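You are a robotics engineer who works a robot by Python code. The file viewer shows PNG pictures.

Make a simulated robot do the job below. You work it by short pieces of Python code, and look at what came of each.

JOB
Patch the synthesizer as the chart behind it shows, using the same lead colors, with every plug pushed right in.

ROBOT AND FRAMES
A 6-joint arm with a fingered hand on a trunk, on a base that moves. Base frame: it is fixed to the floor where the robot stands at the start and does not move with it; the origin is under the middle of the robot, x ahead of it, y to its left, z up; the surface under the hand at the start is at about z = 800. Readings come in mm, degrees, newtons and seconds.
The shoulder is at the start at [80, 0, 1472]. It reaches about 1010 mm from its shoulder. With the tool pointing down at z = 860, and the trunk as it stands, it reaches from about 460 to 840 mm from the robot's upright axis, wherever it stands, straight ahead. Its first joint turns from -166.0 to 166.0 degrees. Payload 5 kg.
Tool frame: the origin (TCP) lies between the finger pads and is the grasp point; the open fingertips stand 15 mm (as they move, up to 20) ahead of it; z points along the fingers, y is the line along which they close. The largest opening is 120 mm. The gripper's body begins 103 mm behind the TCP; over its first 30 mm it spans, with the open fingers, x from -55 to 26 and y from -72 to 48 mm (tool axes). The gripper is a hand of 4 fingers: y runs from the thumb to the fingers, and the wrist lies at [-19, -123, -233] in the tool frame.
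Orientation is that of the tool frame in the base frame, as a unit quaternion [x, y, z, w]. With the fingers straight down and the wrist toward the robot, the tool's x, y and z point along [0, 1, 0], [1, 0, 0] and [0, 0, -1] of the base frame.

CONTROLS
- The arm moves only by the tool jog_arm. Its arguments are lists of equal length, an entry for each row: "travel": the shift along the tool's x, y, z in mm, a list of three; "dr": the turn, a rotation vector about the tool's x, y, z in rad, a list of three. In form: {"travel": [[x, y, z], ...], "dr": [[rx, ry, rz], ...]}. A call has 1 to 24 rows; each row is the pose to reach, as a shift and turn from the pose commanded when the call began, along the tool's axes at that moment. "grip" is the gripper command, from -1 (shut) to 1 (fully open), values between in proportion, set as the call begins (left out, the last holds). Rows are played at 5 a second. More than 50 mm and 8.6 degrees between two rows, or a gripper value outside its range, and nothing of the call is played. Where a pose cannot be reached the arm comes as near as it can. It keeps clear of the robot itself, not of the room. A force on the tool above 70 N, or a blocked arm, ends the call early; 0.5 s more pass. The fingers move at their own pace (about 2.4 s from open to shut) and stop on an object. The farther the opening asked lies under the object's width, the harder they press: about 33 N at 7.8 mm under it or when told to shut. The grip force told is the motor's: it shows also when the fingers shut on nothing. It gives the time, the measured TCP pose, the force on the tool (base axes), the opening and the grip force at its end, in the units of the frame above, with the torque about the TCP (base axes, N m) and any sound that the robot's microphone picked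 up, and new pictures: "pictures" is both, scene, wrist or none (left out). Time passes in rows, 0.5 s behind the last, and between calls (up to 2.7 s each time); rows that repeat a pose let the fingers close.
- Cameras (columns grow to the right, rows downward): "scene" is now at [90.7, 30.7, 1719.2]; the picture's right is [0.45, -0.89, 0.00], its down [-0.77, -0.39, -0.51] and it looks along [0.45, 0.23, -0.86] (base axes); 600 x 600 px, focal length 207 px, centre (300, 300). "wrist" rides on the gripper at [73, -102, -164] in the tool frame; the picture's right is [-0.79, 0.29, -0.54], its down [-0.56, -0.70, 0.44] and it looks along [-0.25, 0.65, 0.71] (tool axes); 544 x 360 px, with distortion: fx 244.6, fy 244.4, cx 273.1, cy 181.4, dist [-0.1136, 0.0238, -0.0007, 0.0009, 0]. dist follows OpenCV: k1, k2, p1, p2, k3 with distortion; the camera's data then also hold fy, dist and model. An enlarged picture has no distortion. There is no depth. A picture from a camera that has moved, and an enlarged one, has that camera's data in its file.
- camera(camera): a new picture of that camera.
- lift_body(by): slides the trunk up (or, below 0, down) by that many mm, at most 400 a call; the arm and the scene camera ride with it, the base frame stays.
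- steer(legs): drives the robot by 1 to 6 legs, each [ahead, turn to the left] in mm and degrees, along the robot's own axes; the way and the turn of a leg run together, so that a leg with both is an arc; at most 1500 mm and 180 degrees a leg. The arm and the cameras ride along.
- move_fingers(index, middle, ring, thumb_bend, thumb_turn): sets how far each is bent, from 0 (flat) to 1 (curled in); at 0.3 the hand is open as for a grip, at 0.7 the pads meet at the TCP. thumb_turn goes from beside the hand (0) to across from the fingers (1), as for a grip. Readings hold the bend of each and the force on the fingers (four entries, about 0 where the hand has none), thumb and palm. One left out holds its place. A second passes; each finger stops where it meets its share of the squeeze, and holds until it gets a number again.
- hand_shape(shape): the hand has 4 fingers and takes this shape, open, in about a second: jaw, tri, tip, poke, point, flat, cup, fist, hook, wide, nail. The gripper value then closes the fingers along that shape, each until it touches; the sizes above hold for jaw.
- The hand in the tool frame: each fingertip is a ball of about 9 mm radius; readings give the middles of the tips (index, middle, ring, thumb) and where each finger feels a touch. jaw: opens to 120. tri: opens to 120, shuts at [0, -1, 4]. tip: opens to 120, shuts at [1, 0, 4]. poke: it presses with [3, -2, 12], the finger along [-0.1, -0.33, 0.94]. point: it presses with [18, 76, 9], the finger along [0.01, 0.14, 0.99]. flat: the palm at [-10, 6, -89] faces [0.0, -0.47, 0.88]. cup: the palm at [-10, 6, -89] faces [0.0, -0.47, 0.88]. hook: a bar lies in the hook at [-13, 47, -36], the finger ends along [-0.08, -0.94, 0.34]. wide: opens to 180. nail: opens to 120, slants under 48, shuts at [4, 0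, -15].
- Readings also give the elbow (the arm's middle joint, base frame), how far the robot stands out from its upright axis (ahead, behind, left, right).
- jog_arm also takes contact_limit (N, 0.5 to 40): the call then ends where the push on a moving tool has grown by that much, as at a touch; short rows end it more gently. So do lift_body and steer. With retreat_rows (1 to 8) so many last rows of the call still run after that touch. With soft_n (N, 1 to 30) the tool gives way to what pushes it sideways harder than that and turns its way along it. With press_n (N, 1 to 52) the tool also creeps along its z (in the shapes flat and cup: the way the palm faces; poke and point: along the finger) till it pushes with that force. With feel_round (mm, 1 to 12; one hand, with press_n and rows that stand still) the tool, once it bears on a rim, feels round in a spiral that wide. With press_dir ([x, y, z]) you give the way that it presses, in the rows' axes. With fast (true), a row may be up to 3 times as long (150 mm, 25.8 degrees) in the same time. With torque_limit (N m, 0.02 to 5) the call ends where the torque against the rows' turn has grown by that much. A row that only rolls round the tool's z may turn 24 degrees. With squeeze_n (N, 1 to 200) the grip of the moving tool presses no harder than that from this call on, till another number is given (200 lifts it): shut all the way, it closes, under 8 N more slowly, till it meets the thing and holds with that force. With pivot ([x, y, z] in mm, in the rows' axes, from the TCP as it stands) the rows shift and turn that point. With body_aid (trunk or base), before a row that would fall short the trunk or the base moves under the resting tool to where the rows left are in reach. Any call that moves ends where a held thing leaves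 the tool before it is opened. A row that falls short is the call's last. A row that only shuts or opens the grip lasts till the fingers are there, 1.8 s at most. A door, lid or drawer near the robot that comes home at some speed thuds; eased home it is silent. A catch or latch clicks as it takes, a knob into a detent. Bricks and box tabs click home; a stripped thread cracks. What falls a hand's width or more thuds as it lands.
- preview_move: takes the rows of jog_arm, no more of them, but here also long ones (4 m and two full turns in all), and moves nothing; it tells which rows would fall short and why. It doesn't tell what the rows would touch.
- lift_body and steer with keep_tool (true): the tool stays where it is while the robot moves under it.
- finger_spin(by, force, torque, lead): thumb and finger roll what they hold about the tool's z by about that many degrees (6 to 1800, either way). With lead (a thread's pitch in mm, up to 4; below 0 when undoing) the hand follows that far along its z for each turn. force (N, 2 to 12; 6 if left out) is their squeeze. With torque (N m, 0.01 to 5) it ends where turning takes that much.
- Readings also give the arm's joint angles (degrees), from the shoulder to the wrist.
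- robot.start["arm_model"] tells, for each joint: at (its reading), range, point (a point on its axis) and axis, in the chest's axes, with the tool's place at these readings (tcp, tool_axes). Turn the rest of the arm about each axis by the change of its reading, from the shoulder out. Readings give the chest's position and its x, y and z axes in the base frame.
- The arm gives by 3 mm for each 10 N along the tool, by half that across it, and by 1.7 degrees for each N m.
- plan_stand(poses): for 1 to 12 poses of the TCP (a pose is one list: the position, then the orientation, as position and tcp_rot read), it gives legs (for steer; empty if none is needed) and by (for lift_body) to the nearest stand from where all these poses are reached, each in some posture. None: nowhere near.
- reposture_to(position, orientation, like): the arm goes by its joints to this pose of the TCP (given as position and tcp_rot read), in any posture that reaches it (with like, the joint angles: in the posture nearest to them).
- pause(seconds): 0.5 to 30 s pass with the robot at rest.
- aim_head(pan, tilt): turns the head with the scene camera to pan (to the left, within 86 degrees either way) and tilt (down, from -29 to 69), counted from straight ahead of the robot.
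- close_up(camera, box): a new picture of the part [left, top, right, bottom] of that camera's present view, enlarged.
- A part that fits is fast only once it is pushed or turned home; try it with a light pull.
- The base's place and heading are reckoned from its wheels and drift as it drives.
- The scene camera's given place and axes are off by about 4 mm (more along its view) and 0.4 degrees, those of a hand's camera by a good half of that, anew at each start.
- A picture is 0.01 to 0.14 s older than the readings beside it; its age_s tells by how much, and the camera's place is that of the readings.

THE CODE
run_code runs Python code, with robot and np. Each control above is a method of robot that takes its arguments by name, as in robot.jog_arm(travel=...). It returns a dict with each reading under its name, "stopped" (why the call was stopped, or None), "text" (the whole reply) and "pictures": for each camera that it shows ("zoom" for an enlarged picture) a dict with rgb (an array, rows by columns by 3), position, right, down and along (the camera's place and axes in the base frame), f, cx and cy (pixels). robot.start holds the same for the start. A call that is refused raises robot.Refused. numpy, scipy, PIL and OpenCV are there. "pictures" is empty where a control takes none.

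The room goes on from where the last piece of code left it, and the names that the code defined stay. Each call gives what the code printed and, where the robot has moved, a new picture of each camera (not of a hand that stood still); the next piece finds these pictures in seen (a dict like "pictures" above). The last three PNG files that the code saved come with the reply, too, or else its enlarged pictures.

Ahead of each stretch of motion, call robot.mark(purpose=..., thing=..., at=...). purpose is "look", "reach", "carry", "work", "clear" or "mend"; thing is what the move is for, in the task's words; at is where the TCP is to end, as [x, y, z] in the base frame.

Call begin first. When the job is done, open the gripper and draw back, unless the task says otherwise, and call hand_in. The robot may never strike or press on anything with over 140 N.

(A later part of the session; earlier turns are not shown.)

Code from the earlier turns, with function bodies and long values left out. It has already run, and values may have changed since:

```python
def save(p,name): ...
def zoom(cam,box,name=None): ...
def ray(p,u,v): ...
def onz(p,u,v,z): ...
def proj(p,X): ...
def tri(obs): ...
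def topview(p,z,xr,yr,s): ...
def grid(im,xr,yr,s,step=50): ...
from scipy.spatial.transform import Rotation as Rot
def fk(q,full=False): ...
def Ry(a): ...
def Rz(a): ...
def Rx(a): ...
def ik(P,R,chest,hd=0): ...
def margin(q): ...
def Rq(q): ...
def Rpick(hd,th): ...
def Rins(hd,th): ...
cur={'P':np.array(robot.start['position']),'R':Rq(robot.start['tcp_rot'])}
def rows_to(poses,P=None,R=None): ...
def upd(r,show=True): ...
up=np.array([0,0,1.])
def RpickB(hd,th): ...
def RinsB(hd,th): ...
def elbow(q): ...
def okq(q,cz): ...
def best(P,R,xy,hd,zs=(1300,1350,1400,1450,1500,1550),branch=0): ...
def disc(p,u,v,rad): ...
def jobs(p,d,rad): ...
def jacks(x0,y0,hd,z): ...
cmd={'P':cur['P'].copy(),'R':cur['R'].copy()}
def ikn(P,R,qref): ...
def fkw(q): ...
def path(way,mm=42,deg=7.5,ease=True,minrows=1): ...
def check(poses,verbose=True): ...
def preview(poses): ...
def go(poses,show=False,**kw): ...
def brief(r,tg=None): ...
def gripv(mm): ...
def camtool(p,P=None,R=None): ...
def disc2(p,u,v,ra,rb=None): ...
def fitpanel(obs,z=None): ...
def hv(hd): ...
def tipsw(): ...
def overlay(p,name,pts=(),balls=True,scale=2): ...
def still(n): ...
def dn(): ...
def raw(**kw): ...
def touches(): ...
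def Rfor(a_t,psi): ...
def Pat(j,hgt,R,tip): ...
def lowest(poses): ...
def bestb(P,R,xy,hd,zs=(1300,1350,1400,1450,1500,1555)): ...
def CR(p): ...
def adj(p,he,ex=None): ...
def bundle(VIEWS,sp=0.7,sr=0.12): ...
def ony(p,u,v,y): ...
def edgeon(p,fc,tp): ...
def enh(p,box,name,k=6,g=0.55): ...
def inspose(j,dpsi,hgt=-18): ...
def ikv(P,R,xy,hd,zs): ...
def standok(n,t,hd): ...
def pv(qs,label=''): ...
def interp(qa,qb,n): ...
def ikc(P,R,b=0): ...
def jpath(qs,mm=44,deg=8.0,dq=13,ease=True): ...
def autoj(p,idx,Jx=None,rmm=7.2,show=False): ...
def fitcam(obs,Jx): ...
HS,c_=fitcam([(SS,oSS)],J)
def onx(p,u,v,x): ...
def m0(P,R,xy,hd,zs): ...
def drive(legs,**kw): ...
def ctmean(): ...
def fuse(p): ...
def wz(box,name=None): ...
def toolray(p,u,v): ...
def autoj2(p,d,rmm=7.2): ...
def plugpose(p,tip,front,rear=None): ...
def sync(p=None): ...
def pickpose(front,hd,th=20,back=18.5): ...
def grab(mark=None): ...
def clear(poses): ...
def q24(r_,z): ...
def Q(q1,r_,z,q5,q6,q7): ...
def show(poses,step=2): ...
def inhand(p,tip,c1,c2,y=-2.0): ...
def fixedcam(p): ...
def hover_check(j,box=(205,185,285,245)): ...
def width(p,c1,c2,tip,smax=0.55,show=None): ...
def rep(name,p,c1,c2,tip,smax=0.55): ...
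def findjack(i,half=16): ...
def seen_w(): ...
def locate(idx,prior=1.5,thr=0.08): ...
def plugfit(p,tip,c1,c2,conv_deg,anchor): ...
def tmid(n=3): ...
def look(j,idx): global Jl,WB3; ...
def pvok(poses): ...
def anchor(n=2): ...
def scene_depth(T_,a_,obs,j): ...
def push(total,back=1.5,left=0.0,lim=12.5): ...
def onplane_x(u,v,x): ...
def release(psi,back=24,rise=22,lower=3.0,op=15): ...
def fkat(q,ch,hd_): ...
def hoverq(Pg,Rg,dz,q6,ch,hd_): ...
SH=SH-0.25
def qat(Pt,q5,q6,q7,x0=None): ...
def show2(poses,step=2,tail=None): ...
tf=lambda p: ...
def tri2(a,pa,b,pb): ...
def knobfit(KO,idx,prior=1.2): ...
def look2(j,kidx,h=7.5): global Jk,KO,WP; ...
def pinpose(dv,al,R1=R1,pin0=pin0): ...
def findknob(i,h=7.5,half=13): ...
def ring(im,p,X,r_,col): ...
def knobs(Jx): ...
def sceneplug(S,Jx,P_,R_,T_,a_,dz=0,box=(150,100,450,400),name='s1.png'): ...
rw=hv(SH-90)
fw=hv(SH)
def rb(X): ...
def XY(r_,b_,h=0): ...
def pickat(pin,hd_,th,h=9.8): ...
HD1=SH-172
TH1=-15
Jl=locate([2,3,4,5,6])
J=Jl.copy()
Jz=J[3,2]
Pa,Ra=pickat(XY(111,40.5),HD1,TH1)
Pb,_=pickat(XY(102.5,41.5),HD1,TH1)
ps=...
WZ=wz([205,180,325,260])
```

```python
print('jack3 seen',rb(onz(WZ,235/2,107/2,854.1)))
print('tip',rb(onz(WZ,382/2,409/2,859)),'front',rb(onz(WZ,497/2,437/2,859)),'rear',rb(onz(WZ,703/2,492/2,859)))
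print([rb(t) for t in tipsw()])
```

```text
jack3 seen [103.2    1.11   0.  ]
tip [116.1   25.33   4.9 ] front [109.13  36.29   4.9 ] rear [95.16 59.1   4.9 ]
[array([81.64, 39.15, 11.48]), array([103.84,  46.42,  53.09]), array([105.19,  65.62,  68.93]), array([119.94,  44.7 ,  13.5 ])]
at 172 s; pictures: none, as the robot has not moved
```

```python
r=raw(**still(3),press_n=3,press_dir=dn())
r=raw(**still(5),press_n=3,press_dir=dn(),grip=-1,squeeze_n=7)
WZ=wz([205,180,325,260]); enh(WZ,[0,0,544,358],'e1.png',2,0.7)
print([None if t is None else rb(t) for t in touches()])
```

```text
clock: 173.3; position: [399.9, 726.5, 851.7]; force: [-0.2, 0.2, 3.7]; mean force: [0.35, -0.67, 2.19]; wrist_torque: [0.03, 0.07, 0.03]; opening: 21.2; gripper_force: 0.1; finger forces: [3.8, 0.0, 0.1, 0.0, 0.0, 0.1]; fingertips: [[4.2, 20.3, -15.2], [-11.0, -4.0, -54.5], [-33.3, -8.0, -64.9], [3.0, -21.3, -16.6]]; touch: [[9.1, 13.4, -5.8], -, -, -]; joint angles: [-64.7, -7.6, 0.0, 93.7, 27.6, -55.9, -70.1]; joints allow a turn about the tool's z of: [30.0, -130.0]
clock: 175.8; position: [399.8, 726.5, 851.9]; force: [1.0, 0.4, 3.0]; mean force: [0.41, -0.4, 2.7]; wrist_torque: [-0.03, 0.03, 0.0]; opening: 4.3; gripper_force: 6.8; finger forces: [6.0, 0.0, 0.1, 0.1, 6.1, 0.0]; fingertips: [[6.7, 9.4, -14.9], [-11.2, -2.9, -68.6], [-33.3, -5.8, -77.4], [3.5, -14.1, -17.3]]; touch: [[2.9, 4.1, -7.6], -, -, [1.3, -5.7, -9.2]]; joint angles: [-64.8, -7.6, 0.0, 93.8, 27.4, -55.9, -69.9]; joints allow a turn about the tool's z of: [30.0, -130.0]
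[array([96.08, 43.67,  4.41]), None, None, array([105.64,  46.16,   6.34])]
at 176 s; pictures: scene, wrist, e1.png
```

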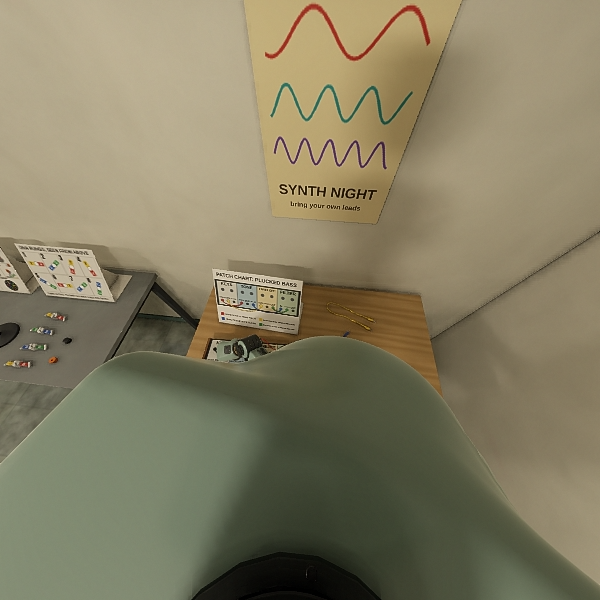

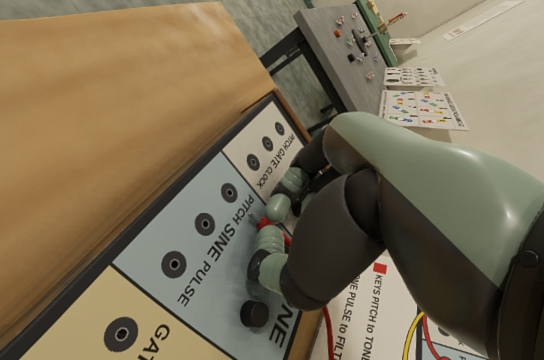

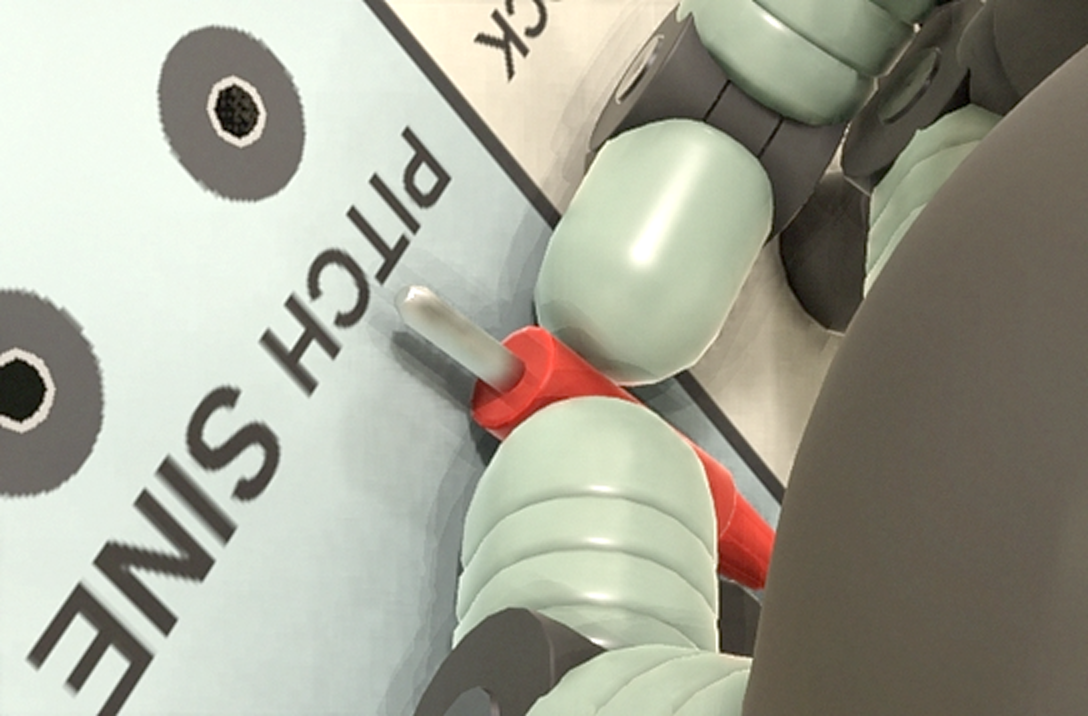

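```python
P1,R1=cmd['P'].copy(),cmd['R'].copy(); dv=-fw*48-rw*6
ps=[(P1+[0,0,2.5],R1),(P1+dv*0.12+[0,0,4.5],R1),(P1+dv*0.35+[0,0,5],R1),(P1+dv*0.62+[0,0,5],R1),(P1+dv*0.87+[0,0,4],R1),(P1+dv+[0,0,2.5],R1),(P1+dv+[0,0,1.0],R1)]
r=go(ps)
WZ=wz([205,180,325,260]); enh(WZ,[0,0,544,358],'e1.png',2,0.7)
S=adj(zoom('scene',[205,318,285,378],'s1.png'),HS)
```

```text
clock: 177.7; position: [352.1, 716.3, 851.8]; force: [1.8, 1.3, 3.4]; wrist_torque: [-0.01, 0.05, 0.01]; opening: 4.2; gripper_force: 5.1; finger forces: [4.7, 0.0, 0.1, 0.0, 3.9, 0.0]; fingertips: [[4.6, 10.0, -14.1], [-11.4, -4.5, -64.2], [-32.9, -6.8, -72.6], [1.4, -14.4, -16.9]]; touch: [[3.5, 4.2, -7.3], -, -, [2.1, -6.5, -9.9]]; joint angles: [-71.8, -11.9, 0.0, 97.6, 23.8, -52.1, -62.5]; joints allow a turn about the tool's z of: [30.0, -140.0]
  err [-0.14 -1.36 -1.1 ] [ 0.24  0.05 -0.08] chest z 1551.0
at 178 s; pictures: scene, wrist, e1.png, s1.png
```

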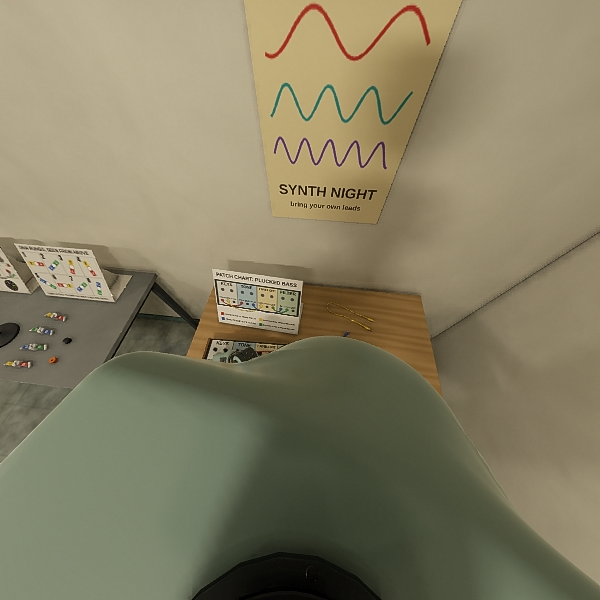

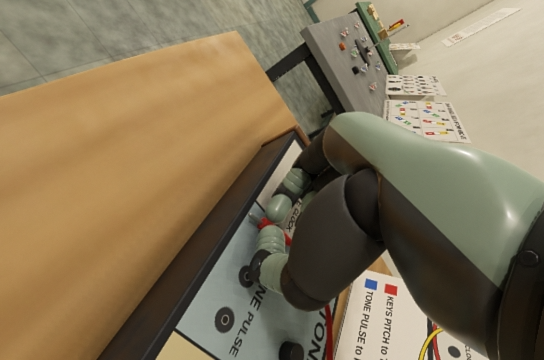

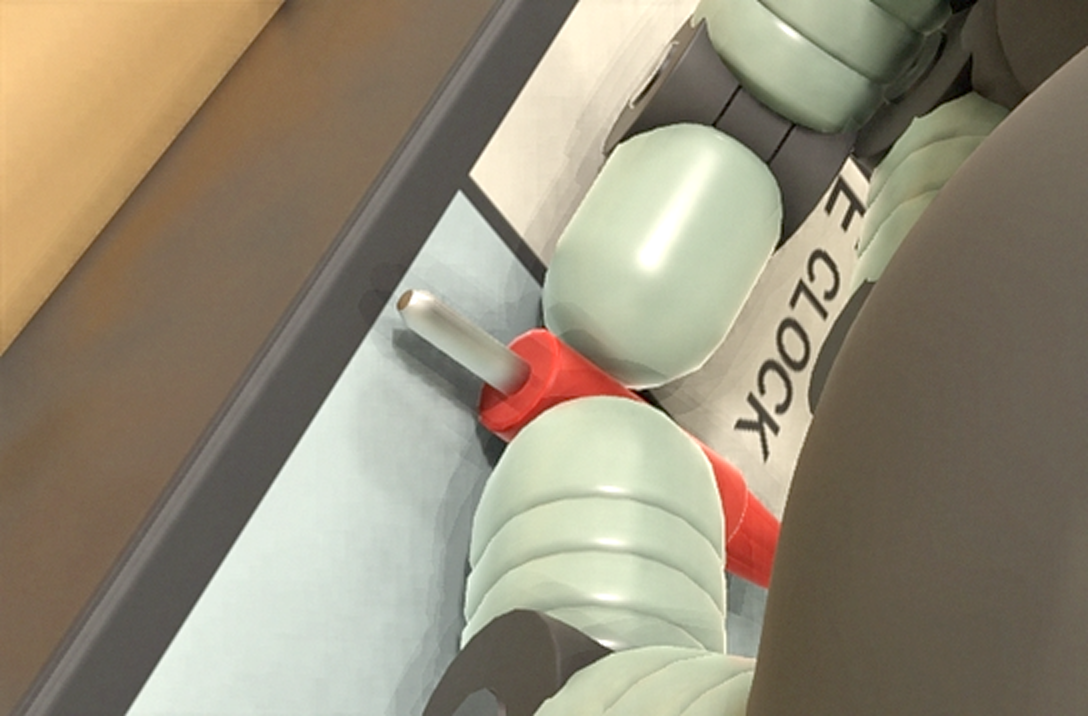

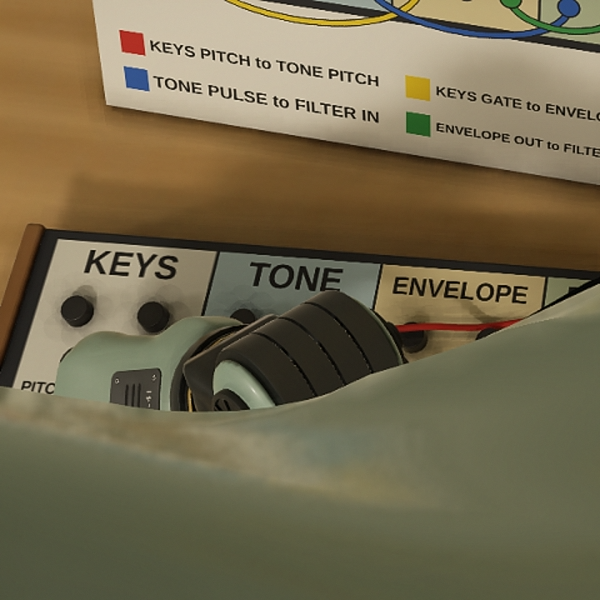

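```python
Fq=onz(WZ,521/2,381/2,859); Tq=onz(WZ,406/2,301/2,859); print(rb(Fq),rb(Tq),np.degrees(np.arctan2(*(Tq-Fq)[[1,0]]))-SH)
P1,R1=cmd['P'].copy(),cmd['R'].copy()
hq=SH-174
Pc,Rc_=pickat(Fq-hv(hq)*18.5,hq,20)
cmd['P']=P1+[0,0,1.5]
ps=[(P1+[0,0,1],R1),(P1+[0,0,1.5],R1),(P1+[0,0,1.5],R1)]+path([(Pc+[0,0,16],Rc_)],mm=10,deg=7.5); cmd['P']=P1
check(ps); lowest(ps); print(rb(Pc+Rc_@np.array([-46,10,-33])),rb(Pc+Rc_@np.array([-35,43,-30])))
r=go(ps,grip=gripv(21))
WZ=wz([215,195,305,255]); enh(WZ,[0,0,544,358],'e1.png',2,0.7)
```

```text
[ 99.04 -13.71   4.9 ] [102.83 -27.45   4.9 ] -164.5716107488143
[352. 718. 854.] [-72. -11.  98.  23. -53. -62.] m 15 dq 1
[352. 718. 854.] [-72. -11.  98.  23. -53. -62.] m 15 dq 0
[352. 718. 854.] [-72. -11.  98.  23. -53. -62.] m 15 dq 0
[353. 717. 855.] [-70. -10.  97.  26. -57. -62.] m 16 dq 4
[353. 717. 857.] [-67.  -7.  95.  30. -64. -62.] m 17 dq 7
[354. 716. 859.] [-64.  -4.  92.  33. -70. -61.] m 19 dq 6
[354. 716. 861.] [-62.  -1.  88.  37. -75. -60.] m 21 dq 5
[355. 716. 863.] [-59.   2.  83.  40. -80. -59.] m 24 dq 5
[355. 715. 864.] [-58.   4.  80.  42. -82. -58.] m 25 dq 3
cam [295. 577. 993.]; camc [283. 571. 975.]; wrist [ 494.  642. 1077.]; knuck [287. 730. 943.]; thenar [335. 642. 934.]; ring [401. 746. 880.]; 
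[80.87 55.87  9.6 ] [49.23 41.12 10.54]
clock: 180.0; position: [355.2, 712.5, 862.5]; force: [0.6, 0.5, -0.3]; wrist_torque: [0.01, -0.01, 0.02]; opening: 21.6; gripper_force: 0.0; finger forces: [0.0, 0.1, 0.0, 0.1, 0.0, 0.1]; fingertips: [[5.2, 20.8, -14.7], [-11.4, -4.3, -55.6], [-33.2, -7.9, -66.5], [2.2, -20.0, -16.4]]; joint angles: [-58.0, 3.8, 0.0, 80.2, 41.9, -81.9, -58.9]; joints allow a turn about the tool's z of: [160.0, -80.0]
  err [ 0.36 -2.79 -1.92] [ 0.27  0.17 -0.05] chest z 1551.0
at 180 s; pictures: scene, wrist, e1.png
```

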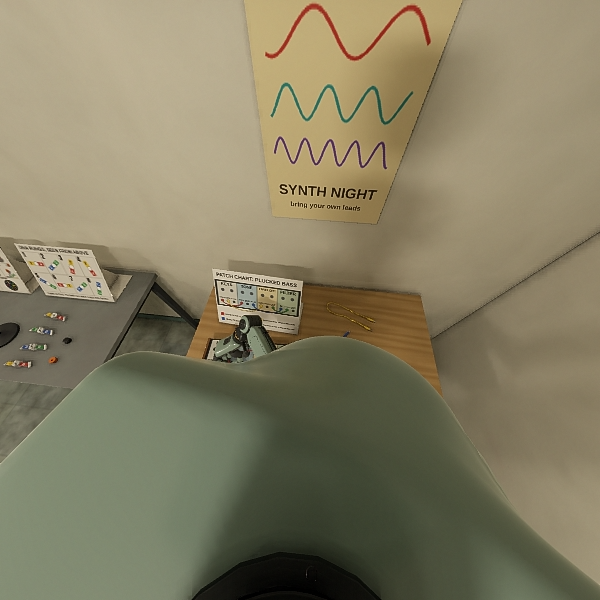

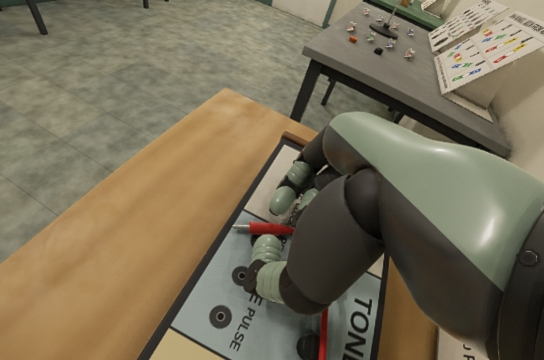

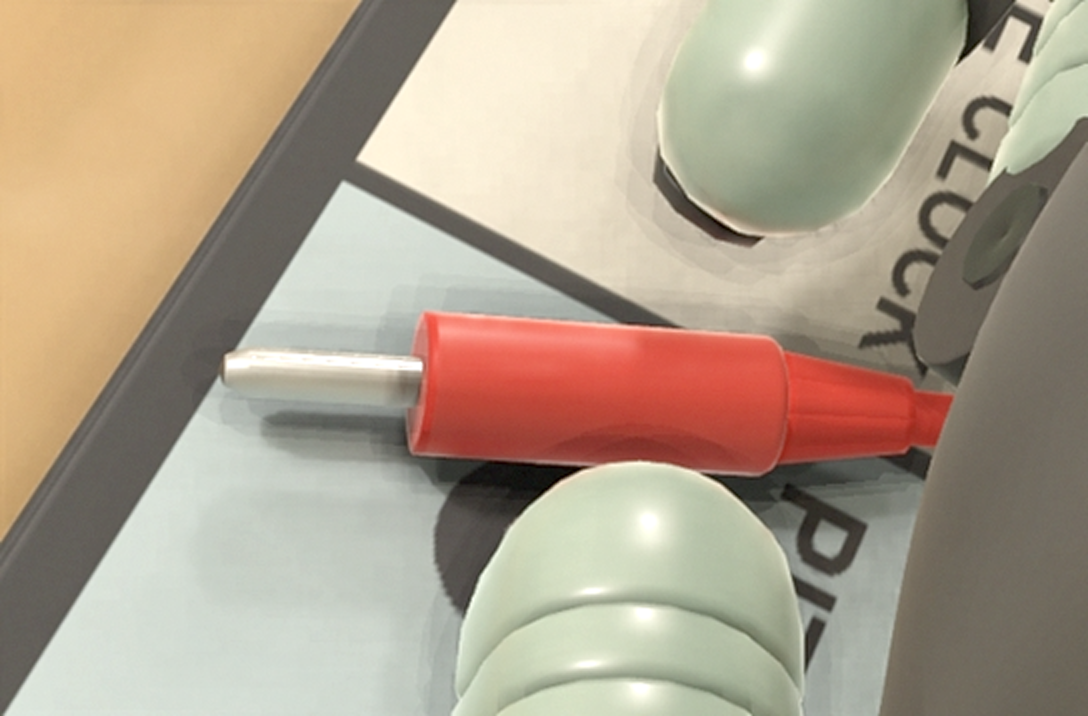

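```python
Jl=locate([4,5]); dJ=Jl[4]-J[4]; zp=854.1+dJ[2]+4.85
Tq,Fq,Bq=[onz(WZ,u/2,v/2,zp) for u,v in ((222,370),(420,385),(772,405))]; hq=np.degrees(np.arctan2(*(Tq-Bq)[[1,0]])); print(rb(Fq),np.linalg.norm(Tq-Fq),np.linalg.norm(Bq-Fq),hq-SH+180,dJ)
cmd['P']=cmd['P']*0.3+WZ['TP']*0.7
Pc,Rc_=pickat(Fq-hv(hq)*18.0,hq-7,20)
print(rb(Pc+Rc_@np.array([-46,10,-33])),rb(Pc+Rc_@np.array([-35,43,-30])))
ps=path([(Pc+[0,0,11],Rc_),(Pc+[0,0,3.5],Rc_)],mm=4.5,deg=5)
r=go(ps,contact_limit=3)
WZ=wz([215,195,305,255]); enh(WZ,[0,0,544,358],'e1.png',2,0.7)
```

```text
jack 4 score 0.34 off (left,vert) [ 1.56 -0.07]
  jack 5 score 0.51 off (left,vert) [1.06 0.17]
  fit [-0.73  0.07 -0.91 -0.02  0.01  0.76] cost 5.3 res [ 0.58  0.01 -0.52 -0.02]
[ 99.62 -13.89   3.93] 13.980825089035177 25.961008699306703 26.504087160579957 [-1.52 -0.27 -0.92]
[63.84 48.2   9.6 ] [36.53 26.47 10.54]
clock: 181.5; position: [349.9, 718.7, 851.4]; force: [-0.1, 0.3, 0.5]; wrist_torque: [-0.01, 0.01, 0.0]; opening: 21.6; gripper_force: 0.1; finger forces: [0.1, 0.1, 0.0, 0.1, 0.0, 0.1]; fingertips: [[5.2, 20.8, -14.7], [-11.4, -4.3, -55.6], [-33.2, -7.9, -66.5], [2.2, -20.0, -16.4]]; joint angles: [-60.3, 10.1, 0.0, 70.4, 41.4, -86.8, -69.6]; joints allow a turn about the tool's z of: [200.0, -50.0]
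  err [-0.98 -0.62 -0.52] [0.13 0.22 0.22] chest z 1551.0
at 181 s; pictures: scene, wrist, e1.png
```

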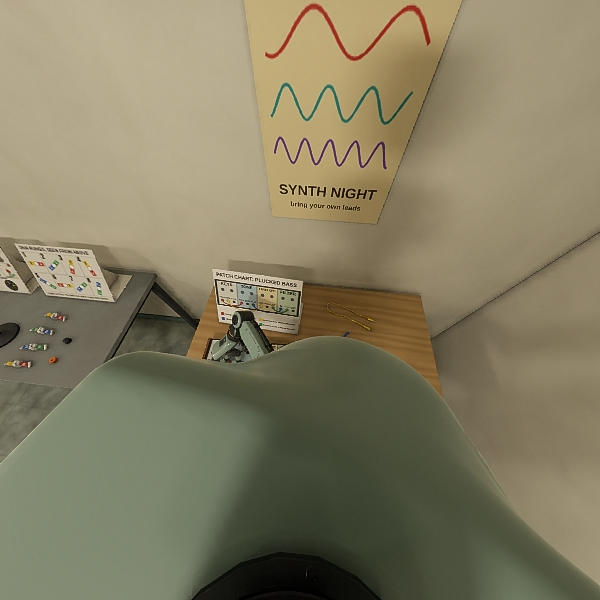

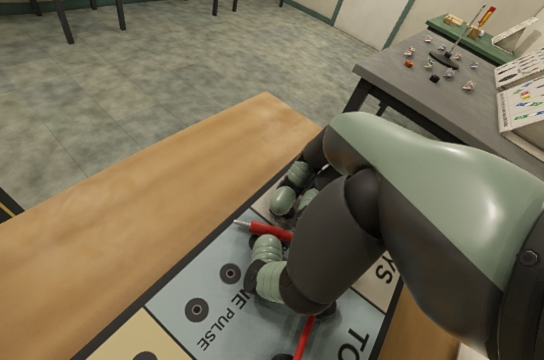

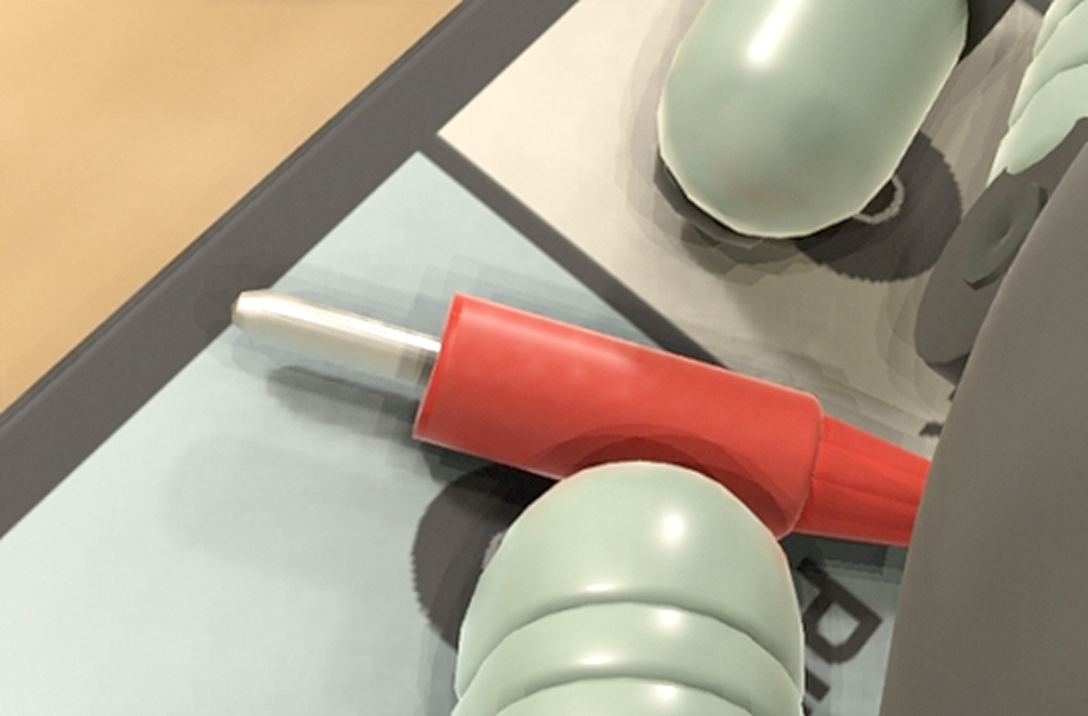

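```python
r=raw(**still(4),press_n=3,press_dir=dn())
if min(cur['r']['finger forces'][0],cur['r']['finger forces'][4])<0.6: r=raw(**still(3),press_n=3.5,press_dir=dn())
r=raw(**still(5),press_n=3,press_dir=dn(),grip=-1,squeeze_n=8)
WB3=wz([228,200,296,246]); enh(WB3,[0,0,544,358],'e1.png',2,0.7)
```

```text
clock: 182.7; position: [350.2, 719.2, 850.7]; force: [1.7, -0.5, 0.7]; mean force: [0.5, -0.4, 1.45]; wrist_torque: [0.0, -0.02, 0.0]; opening: 21.8; gripper_force: 0.2; finger forces: [0.0, 0.0, 0.0, 0.0, 1.8, 0.0]; fingertips: [[5.2, 20.8, -14.7], [-11.4, -4.3, -55.6], [-33.2, -7.9, -66.5], [3.3, -20.6, -16.0]]; touch: [-, -, -, [-2.7, -15.1, -7.3]]; joint angles: [-60.4, 10.1, 0.0, 70.1, 41.4, -86.4, -69.9]; joints allow a turn about the tool's z of: [200.0, -50.0]
clock: 183.6; position: [351.2, 718.7, 849.2]; force: [1.2, -0.4, 4.8]; mean force: [1.2, -0.62, 3.03]; wrist_torque: [-0.02, -0.04, -0.03]; opening: 21.8; gripper_force: 0.1; finger forces: [1.0, 0.0, 0.0, 0.1, 4.0, 0.0]; fingertips: [[5.2, 20.8, -14.7], [-11.4, -4.3, -55.6], [-33.2, -7.9, -66.5], [3.6, -20.5, -17.5]]; touch: [[-2.2, 12.8, -6.4], -, -, [-1.9, -18.6, -7.1]]; joint angles: [-60.3, 10.2, 0.0, 69.8, 41.4, -86.3, -70.0]; joints allow a turn about the tool's z of: [190.0, -50.0]
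clock: 185.1; position: [349.1, 718.5, 848.8]; force: [1.2, -1.4, 1.7]; mean force: [1.03, -1.25, 3.11]; wrist_torque: [0.0, 0.0, 0.02]; opening: 4.9; gripper_force: 7.5; finger forces: [4.1, 0.0, 0.0, 0.0, 5.9, 0.1]; fingertips: [[5.0, 6.3, -15.7], [-10.8, -5.1, -60.0], [-33.1, -7.5, -69.5], [2.8, -16.9, -17.8]]; touch: [[2.1, -0.6, -11.0], -, -, [3.9, -11.2, -9.6]]; joint angles: [-60.3, 10.2, 0.0, 69.8, 41.4, -86.3, -70.0]; joints allow a turn about the tool's z of: [190.0, -50.0]
at 185 s; pictures: scene, wrist, e1.png
```

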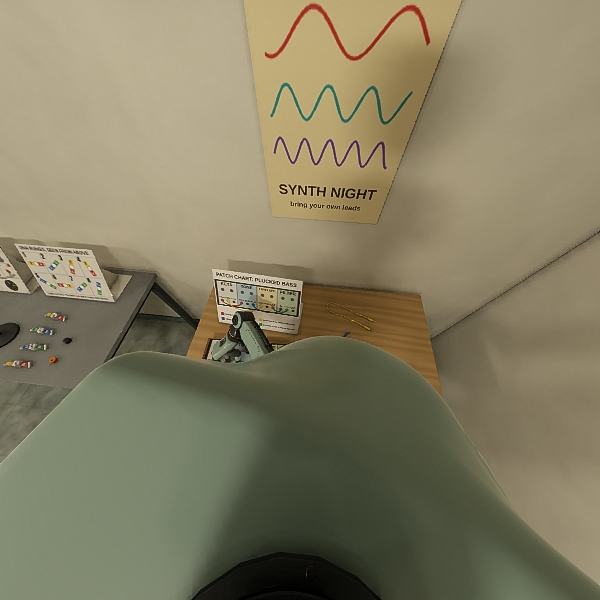

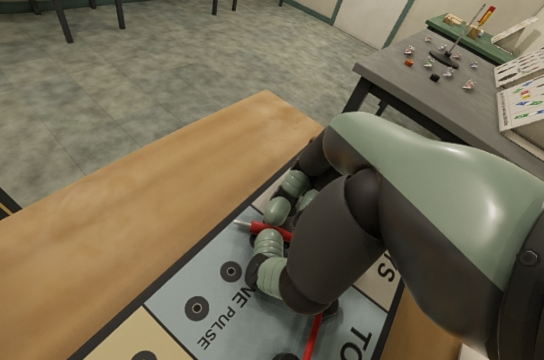

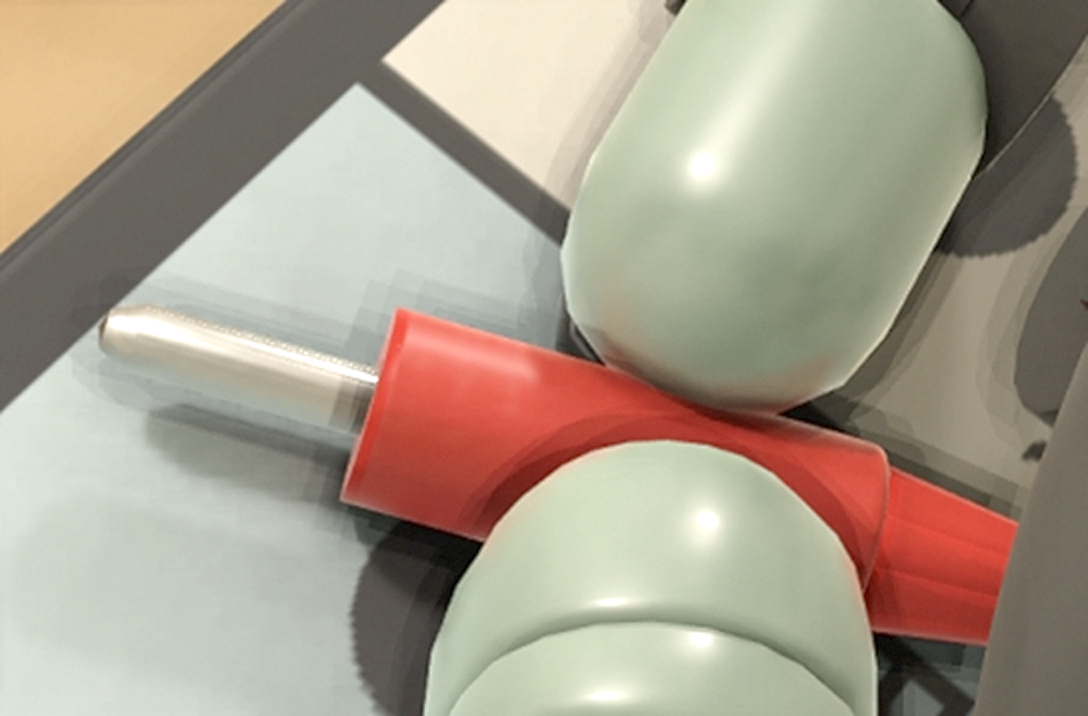

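```python
a_t=np.array([0.95,0.03,0.31]); a_t/=np.linalg.norm(a_t); tip_t=np.array([34.,-2.5,0.0])
PSI=SH-10; Ri=Rfor(a_t,PSI); los=hv(PSI+33); lft=hv(PSI+123)
J[:,2]=854.1
P1,R1=cmd['P'].copy(),cmd['R'].copy(); Ph=Pat(3,20,Ri,tip_t)
Rmid=Rot.from_matrix([R1,Ri]).mean([0.5,0.5]).as_matrix()
lift=[(P1+[0,0,2],R1),(P1+[0,0,8],R1)]
cmd['P']=P1+[0,0,8]
ps=lift+path([(P1+[0,0,22],Rot.from_matrix([R1,Ri]).mean([0.92,0.08]).as_matrix()),((P1+Ph)/2+[0,0,20],Rmid),(Ph,Ri)],mm=20,deg=7.5)+[(Ph,Ri)]; cmd['P']=P1
check(ps); lowest(ps); print([round((p+r_@tip_t)[2]) for p,r_ in ps]); pvok(ps)
```

```text
[349. 718. 851.] [-60.  10.  70.  41. -87. -70.] m 28 dq 1
[349. 718. 857.] [-60.  10.  72.  41. -88. -69.] m 27 dq 1
[349. 718. 867.] [-61.   7.  78.  40. -87. -67.] m 27 dq 6
[349. 718. 877.] [-63.   3.  87.  35. -84. -64.] m 23 dq 9
[350. 718. 883.] [-66.  -1.  94.  31. -80. -62.] m 21 dq 7
[352. 717. 888.] [-69.  -5.  99.  25. -74. -60.] m 18 dq 6
[354. 716. 892.] [-73.  -8. 103.  19. -68. -57.] m 17 dq 6
[355. 716. 895.] [-77. -11. 106.  11. -62. -52.] m 16 dq 8
[357. 715. 897.] [-82. -13. 107.   1. -56. -46.] m 16 dq 10
[358. 714. 900.] [-88. -15. 107. -11. -51. -37.] m 17 dq 12
[359. 714. 902.] [-93. -17. 106. -25. -48. -25.] m 19 dq 14
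[361. 713. 903.] [-99. -17. 103. -40. -47. -12.] m 21 dq 15
[362. 713. 905.] [-104.  -17.   99.  -55.  -49.   -0.] m 22 dq 14
[363. 712. 906.] [-109.  -15.   94.  -67.  -53.   10.] m 23 dq 13
[364. 712. 906.] [-113.  -14.   88.  -78.  -58.   19.] m 22 dq 10
[365. 711. 906.] [-114.  -12.   84.  -82.  -61.   23.] m 22 dq 5
[365. 711. 906.] [-114.  -12.   84.  -82.  -61.   23.] m 22 dq 0
cam [202. 586. 891.]; camc [210. 586. 870.]; wrist [ 167.  563. 1000.]; knuck [256. 737. 909.]; thenar [280. 639. 911.]; ring [386. 759. 866.]; 
[862, 868, 877, 883, 885, 886, 886, 885, 883, 882, 880, 879, 877, 876, 875, 874, 874]
every row is in reach
at 185 s; pictures: scene, wrist
```

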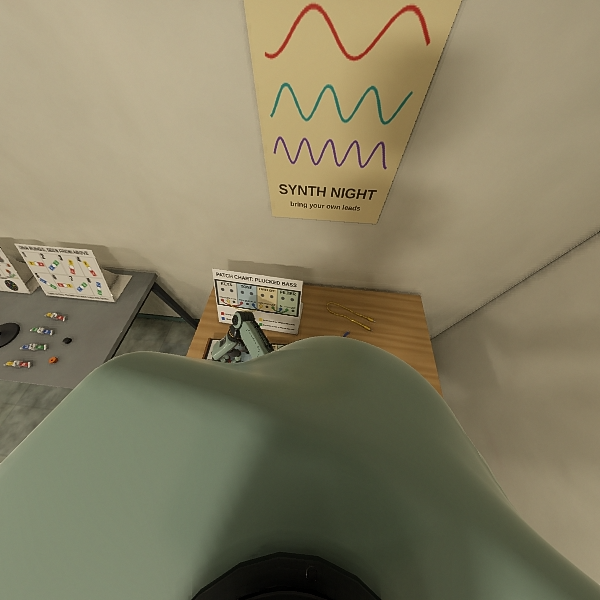

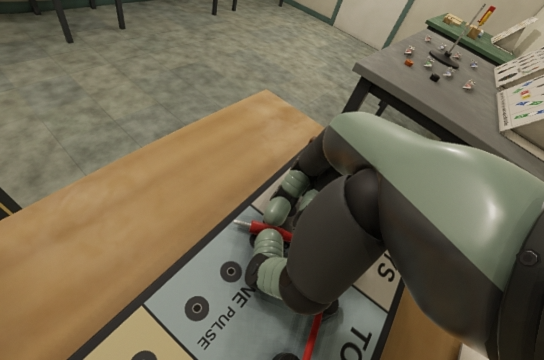

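```python
robot.mark(purpose='carry',thing='red plug into TONE PITCH',at=Pat(3,-14,Ri,tip_t).tolist())
r=go(ps,grip=-1,squeeze_n=15)
look(3,[2,3,4,5])
WP=wz([230,204,266,228]); enh(WP,[0,0,544,358],'e2.png',2,0.5)
S=adj(zoom('scene',[222,350,242,370]),HS); sceneplug(S,Jl,WP['TP'],WP['TR'],tip_t,a_t)
```

```text
clock: 189.0; position: [365.6, 711.5, 906.8]; force: [-0.1, -0.4, 0.8]; wrist_torque: [0.02, -0.01, -0.01]; opening: 0.0; gripper_force: 6.9; finger forces: [7.2, 0.0, 0.0, 0.1, 7.6, 0.1]; fingertips: [[7.6, 5.4, -14.2], [-11.1, -2.6, -69.4], [-32.9, -4.9, -77.5], [2.8, -15.9, -16.0]]; touch: [[1.3, -1.0, -7.4], -, -, [-1.2, -10.3, -7.0]]; joint angles: [-114.4, -12.2, 0.0, 83.7, -82.2, -61.1, 22.6]; joints allow a turn about the tool's z of: [70.0, -160.0]
  err [0.69 0.25 0.47] [-0.02 -0.02  0.  ] chest z 1551.0
  jack 2 score 0.54 off (left,vert) [-0.42 -0.3 ]
  jack 3 score 0.50 off (left,vert) [-0.38 -0.27]
  jack 4 score 0.46 off (left,vert) [-0.24 -0.1 ]
  jack 5 score 0.47 off (left,vert) [-0.24 -0.07]
  fit [ 0.37  0.1  -0.12 -0.1  -0.02 -0.04] cost 2.0 res [-0.05 -0.14  0.87  0.05 -0.96  0.4   0.09 -0.3 ]
tip-J [-0.16  0.47 20.82] depth 0.2 left 0.5 tip expected at px [ 93.72 219.73]
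[-439.   89.] [133. 135.] [814. 190.] [1391.  237.] [2078.  293.] [342. 814.] [299. 778.]
at 189 s; pictures: scene, wrist, e1.png, e2.png, s1.png
```

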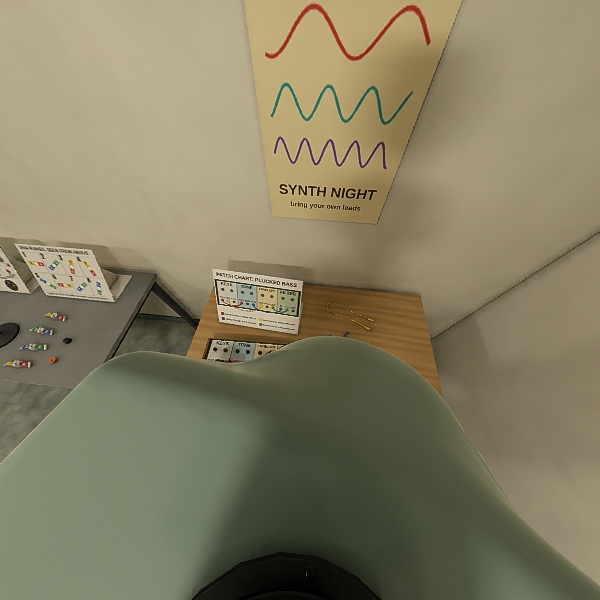

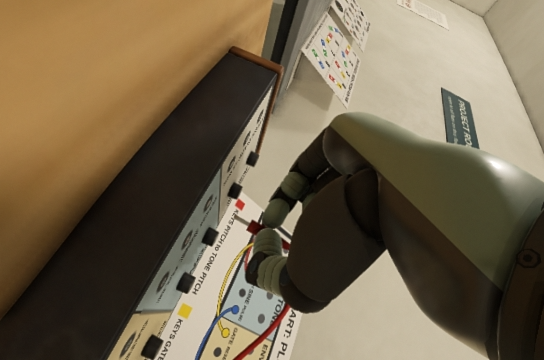

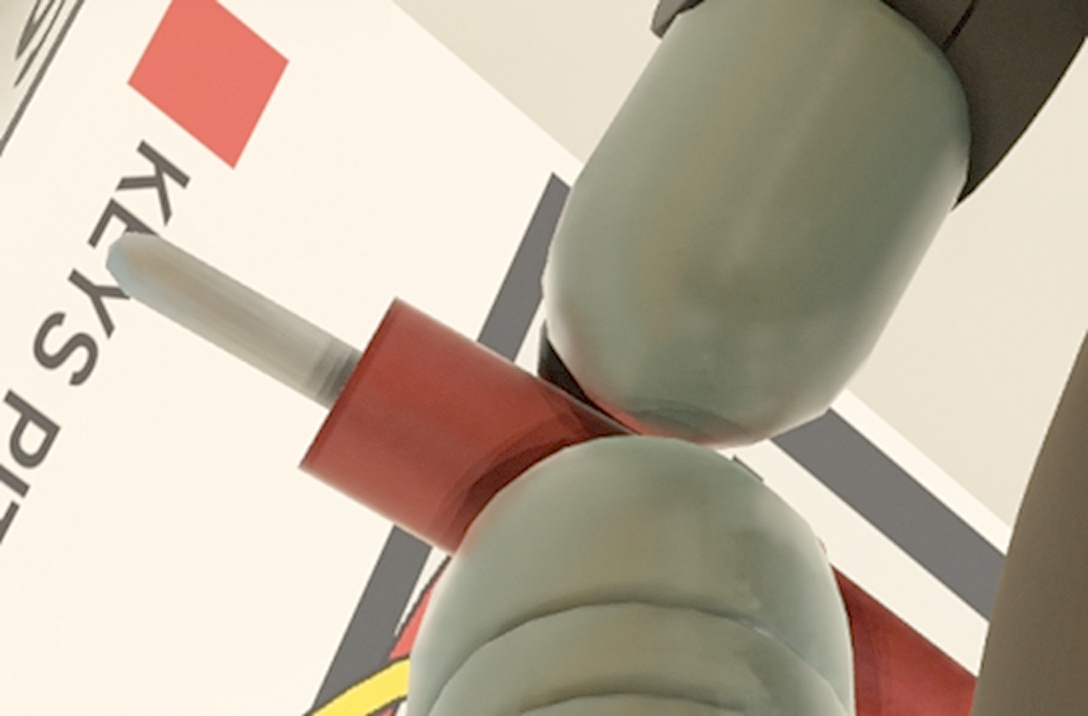

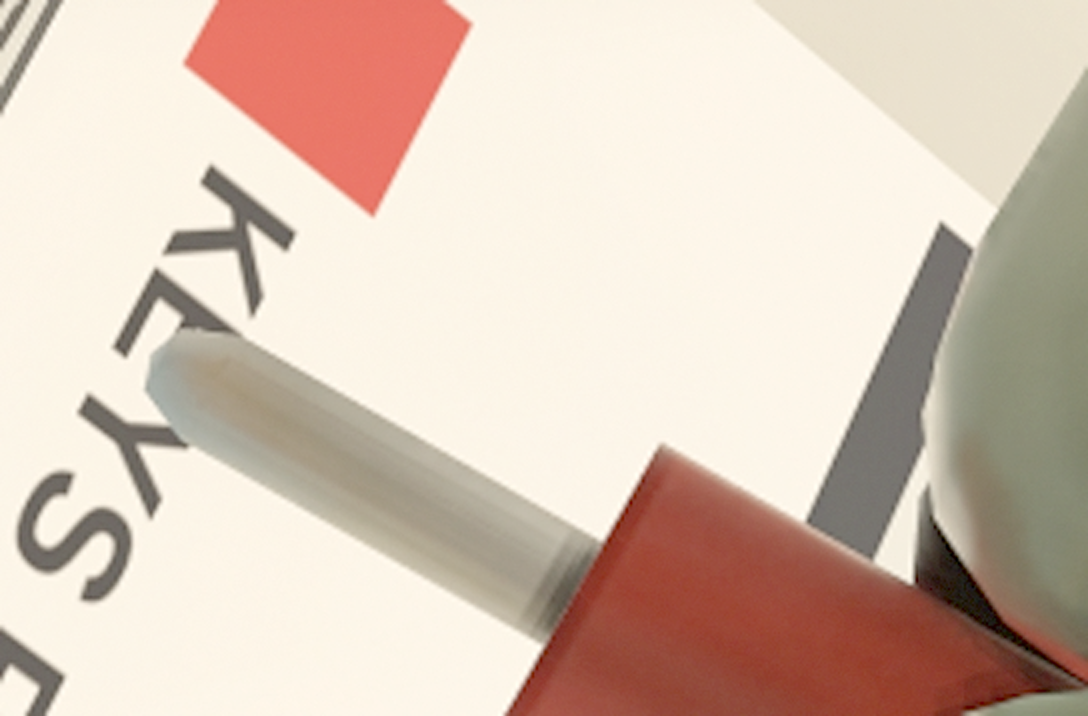

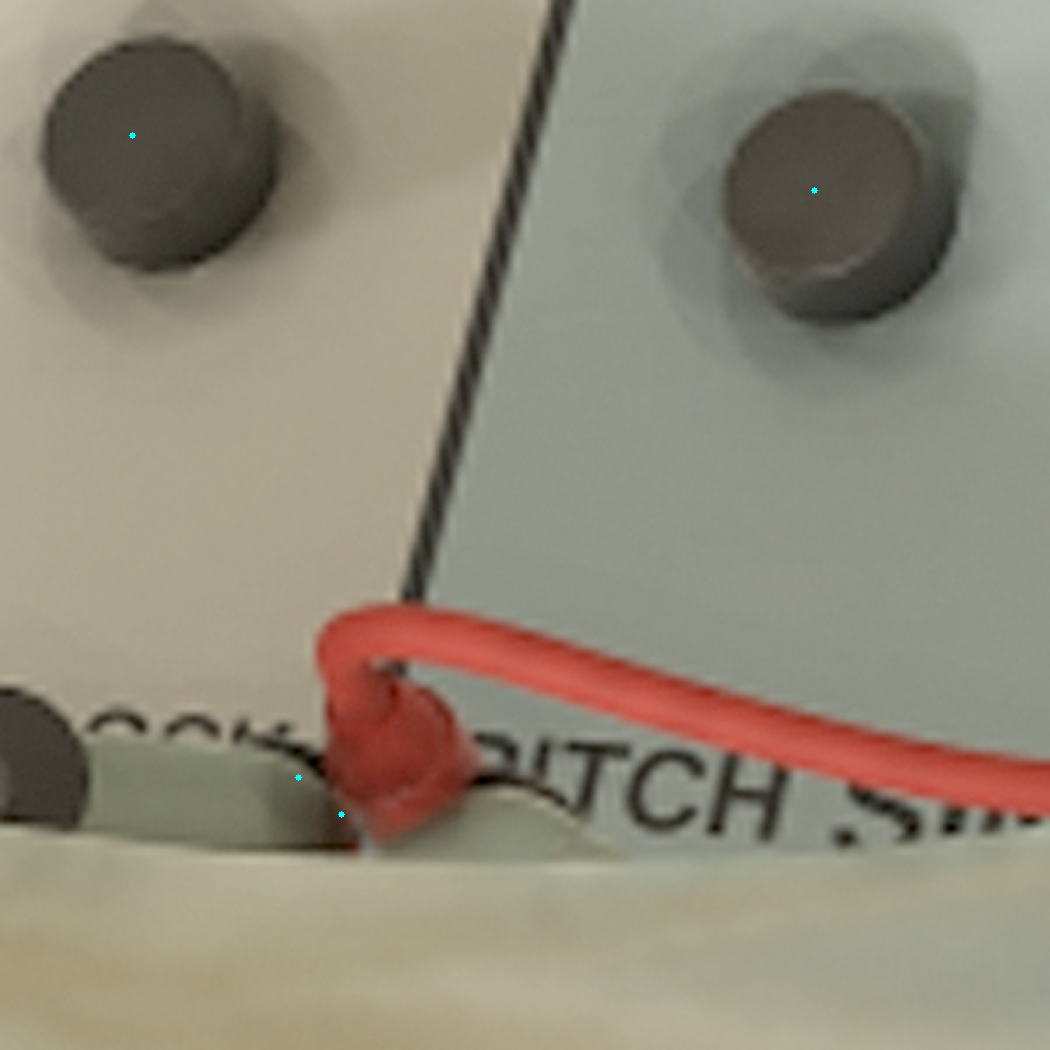

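```python
T_,a_=plugfit(WB3,(114/2,254/2),(397/2,298/2),(300/2,467/2),0.5,anchor(1))
q_=fixedcam(WB3); o,d1=toolray(q_,397/2,298/2); _,d2=toolray(q_,300/2,467/2); print('dist by width',9.7/np.arccos(d1@d2),'by anchor',np.linalg.norm(T_-a_*13.6-o))
d=WB3['TP']+WB3['TR']@T_-Jl[3]; print('tip-J',d,'depth %.1f left %.1f'%(d@los,d@lft),WB3['TR']@a_)
sceneplug(S,Jl,WB3['TP'],WB3['TR'],T_,a_)
```

```text
touch mid [ 0.05 -5.65 -7.2 ] spacing 9.3 out 0.9
a [0.96 0.09 0.27] theta 15.7 tip [31.74 -2.23  2.24] front [18.62 -3.43 -1.46] tip len 13.7 pinch behind front 19.5 miss 0.6
dist by width 193.8945886268855 by anchor 195.1007118611599
tip-J [ 2.61  1.15 22.27] depth 2.7 left -0.8 [-0.05  0.05 -1.  ]
[-439.   89.] [133. 135.] [814. 190.] [1391.  237.] [2078.  293.] [385. 760.] [352. 719.]
at 189 s; pictures: s1.png
```

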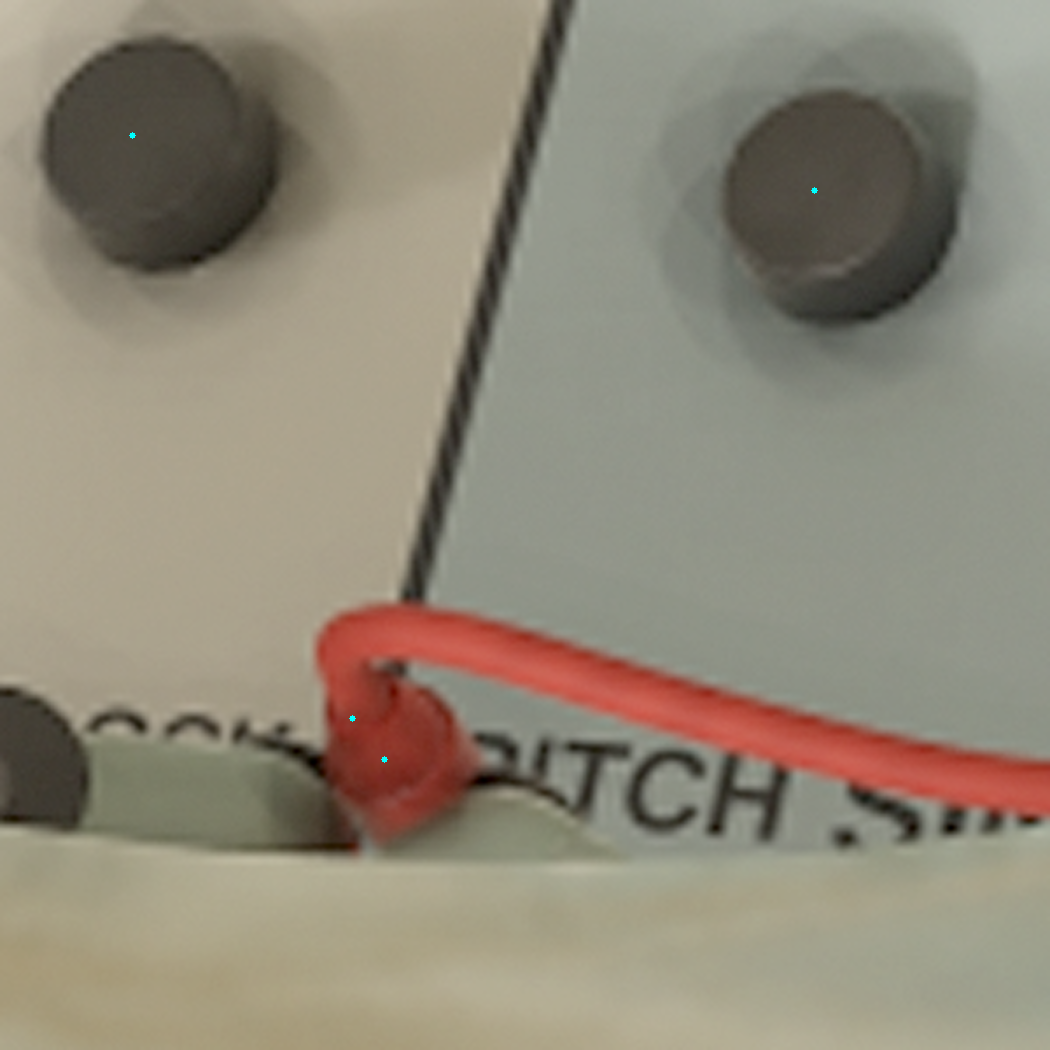

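```python
J=Jl.copy(); tip_t=T_+np.array([-0.1,0.15,0.25]); a_t=a_/np.linalg.norm(a_)
def aim(j,hgt,fix=1.0):
    """pose that brings the measured tip over jack j, as a shift from the commanded pose"""
    aw=WB3['TR']@a_t; rv=np.cross(aw,-up)*fix; D=Rot.from_rotvec(rv).as_matrix()
    d=WB3['TP']+WB3['TR']@tip_t-Jl[j]; tipc=cmd['P']+cmd['R']@tip_t-d+[0,0,hgt]; Rn=D@cmd['R']
    return tipc-Rn@tip_t,Rn
Pn,Rn=aim(3,2.6); clear([(Pn-[0,0,17],Rn)]); lowest([(Pn-[0,0,17],Rn)])
r=go(path([(Pn+[0,0,5],Rn),(Pn,Rn)],mm=7,deg=2.5)+[(Pn,Rn)])
look(3,[1,2,3,4,5])
S=adj(zoom('scene',[222,350,242,370]),HS); sceneplug(S,Jl,WB3['TP'],WB3['TR'],tip_t,a_t)
```

```text
clearance chart 205 synth -4 table 22
cam [198. 585. 853.]; camc [207. 585. 833.]; wrist [159. 568. 962.]; knuck [252. 737. 866.]; thenar [276. 640. 874.]; ring [340. 723. 922.]; 
clock: 190.3; position: [361.4, 713.1, 886.9]; force: [0.6, -0.4, 0.0]; wrist_torque: [-0.02, -0.01, 0.0]; opening: 0.0; gripper_force: 6.6; finger forces: [6.3, 0.0, 0.0, 0.0, 6.6, 0.1]; fingertips: [[6.1, 4.8, -14.9], [-11.1, -2.6, -69.4], [-32.9, -4.9, -77.5], [2.9, -15.9, -15.0]]; touch: [[1.3, -0.8, -7.3], -, -, [-0.3, -11.2, -6.4]]; joint angles: [-115.8, -9.7, 0.0, 77.3, -83.3, -62.9, 23.0]; joints allow a turn about the tool's z of: [50.0, -140.0]
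  err [0.8  1.62 0.2 ] [-0.06 -0.04 -0.11] chest z 1551.0
  jack 1 score 0.46 off (left,vert) [0.84 0.69]
  jack 2 score 0.42 off (left,vert) [0.88 0.66]
  jack 3 score 0.41 off (left,vert) [1.02 0.51]
  jack 4 score 0.42 off (left,vert) [1.11 0.48]
  jack 5 score 0.54 off (left,vert) [1.15 0.33]
  fit [-0.08  1.01  0.29  0.11  0.01  0.04] cost 1.4 res [-0.04  0.21 -0.12 -0.42  0.38  0.18 -0.53 -0.14  0.24  0.13]
tip-J [-0.02 -0.35  1.73] depth -0.2 left -0.3 tip expected at px [114.75 254.52]
[-457.   84.] [115. 130.] [797. 185.] [1374.  232.] [2062.  288.] [407. 874.] [365. 839.]
at 190 s; pictures: scene, wrist, e1.png, s1.png
```

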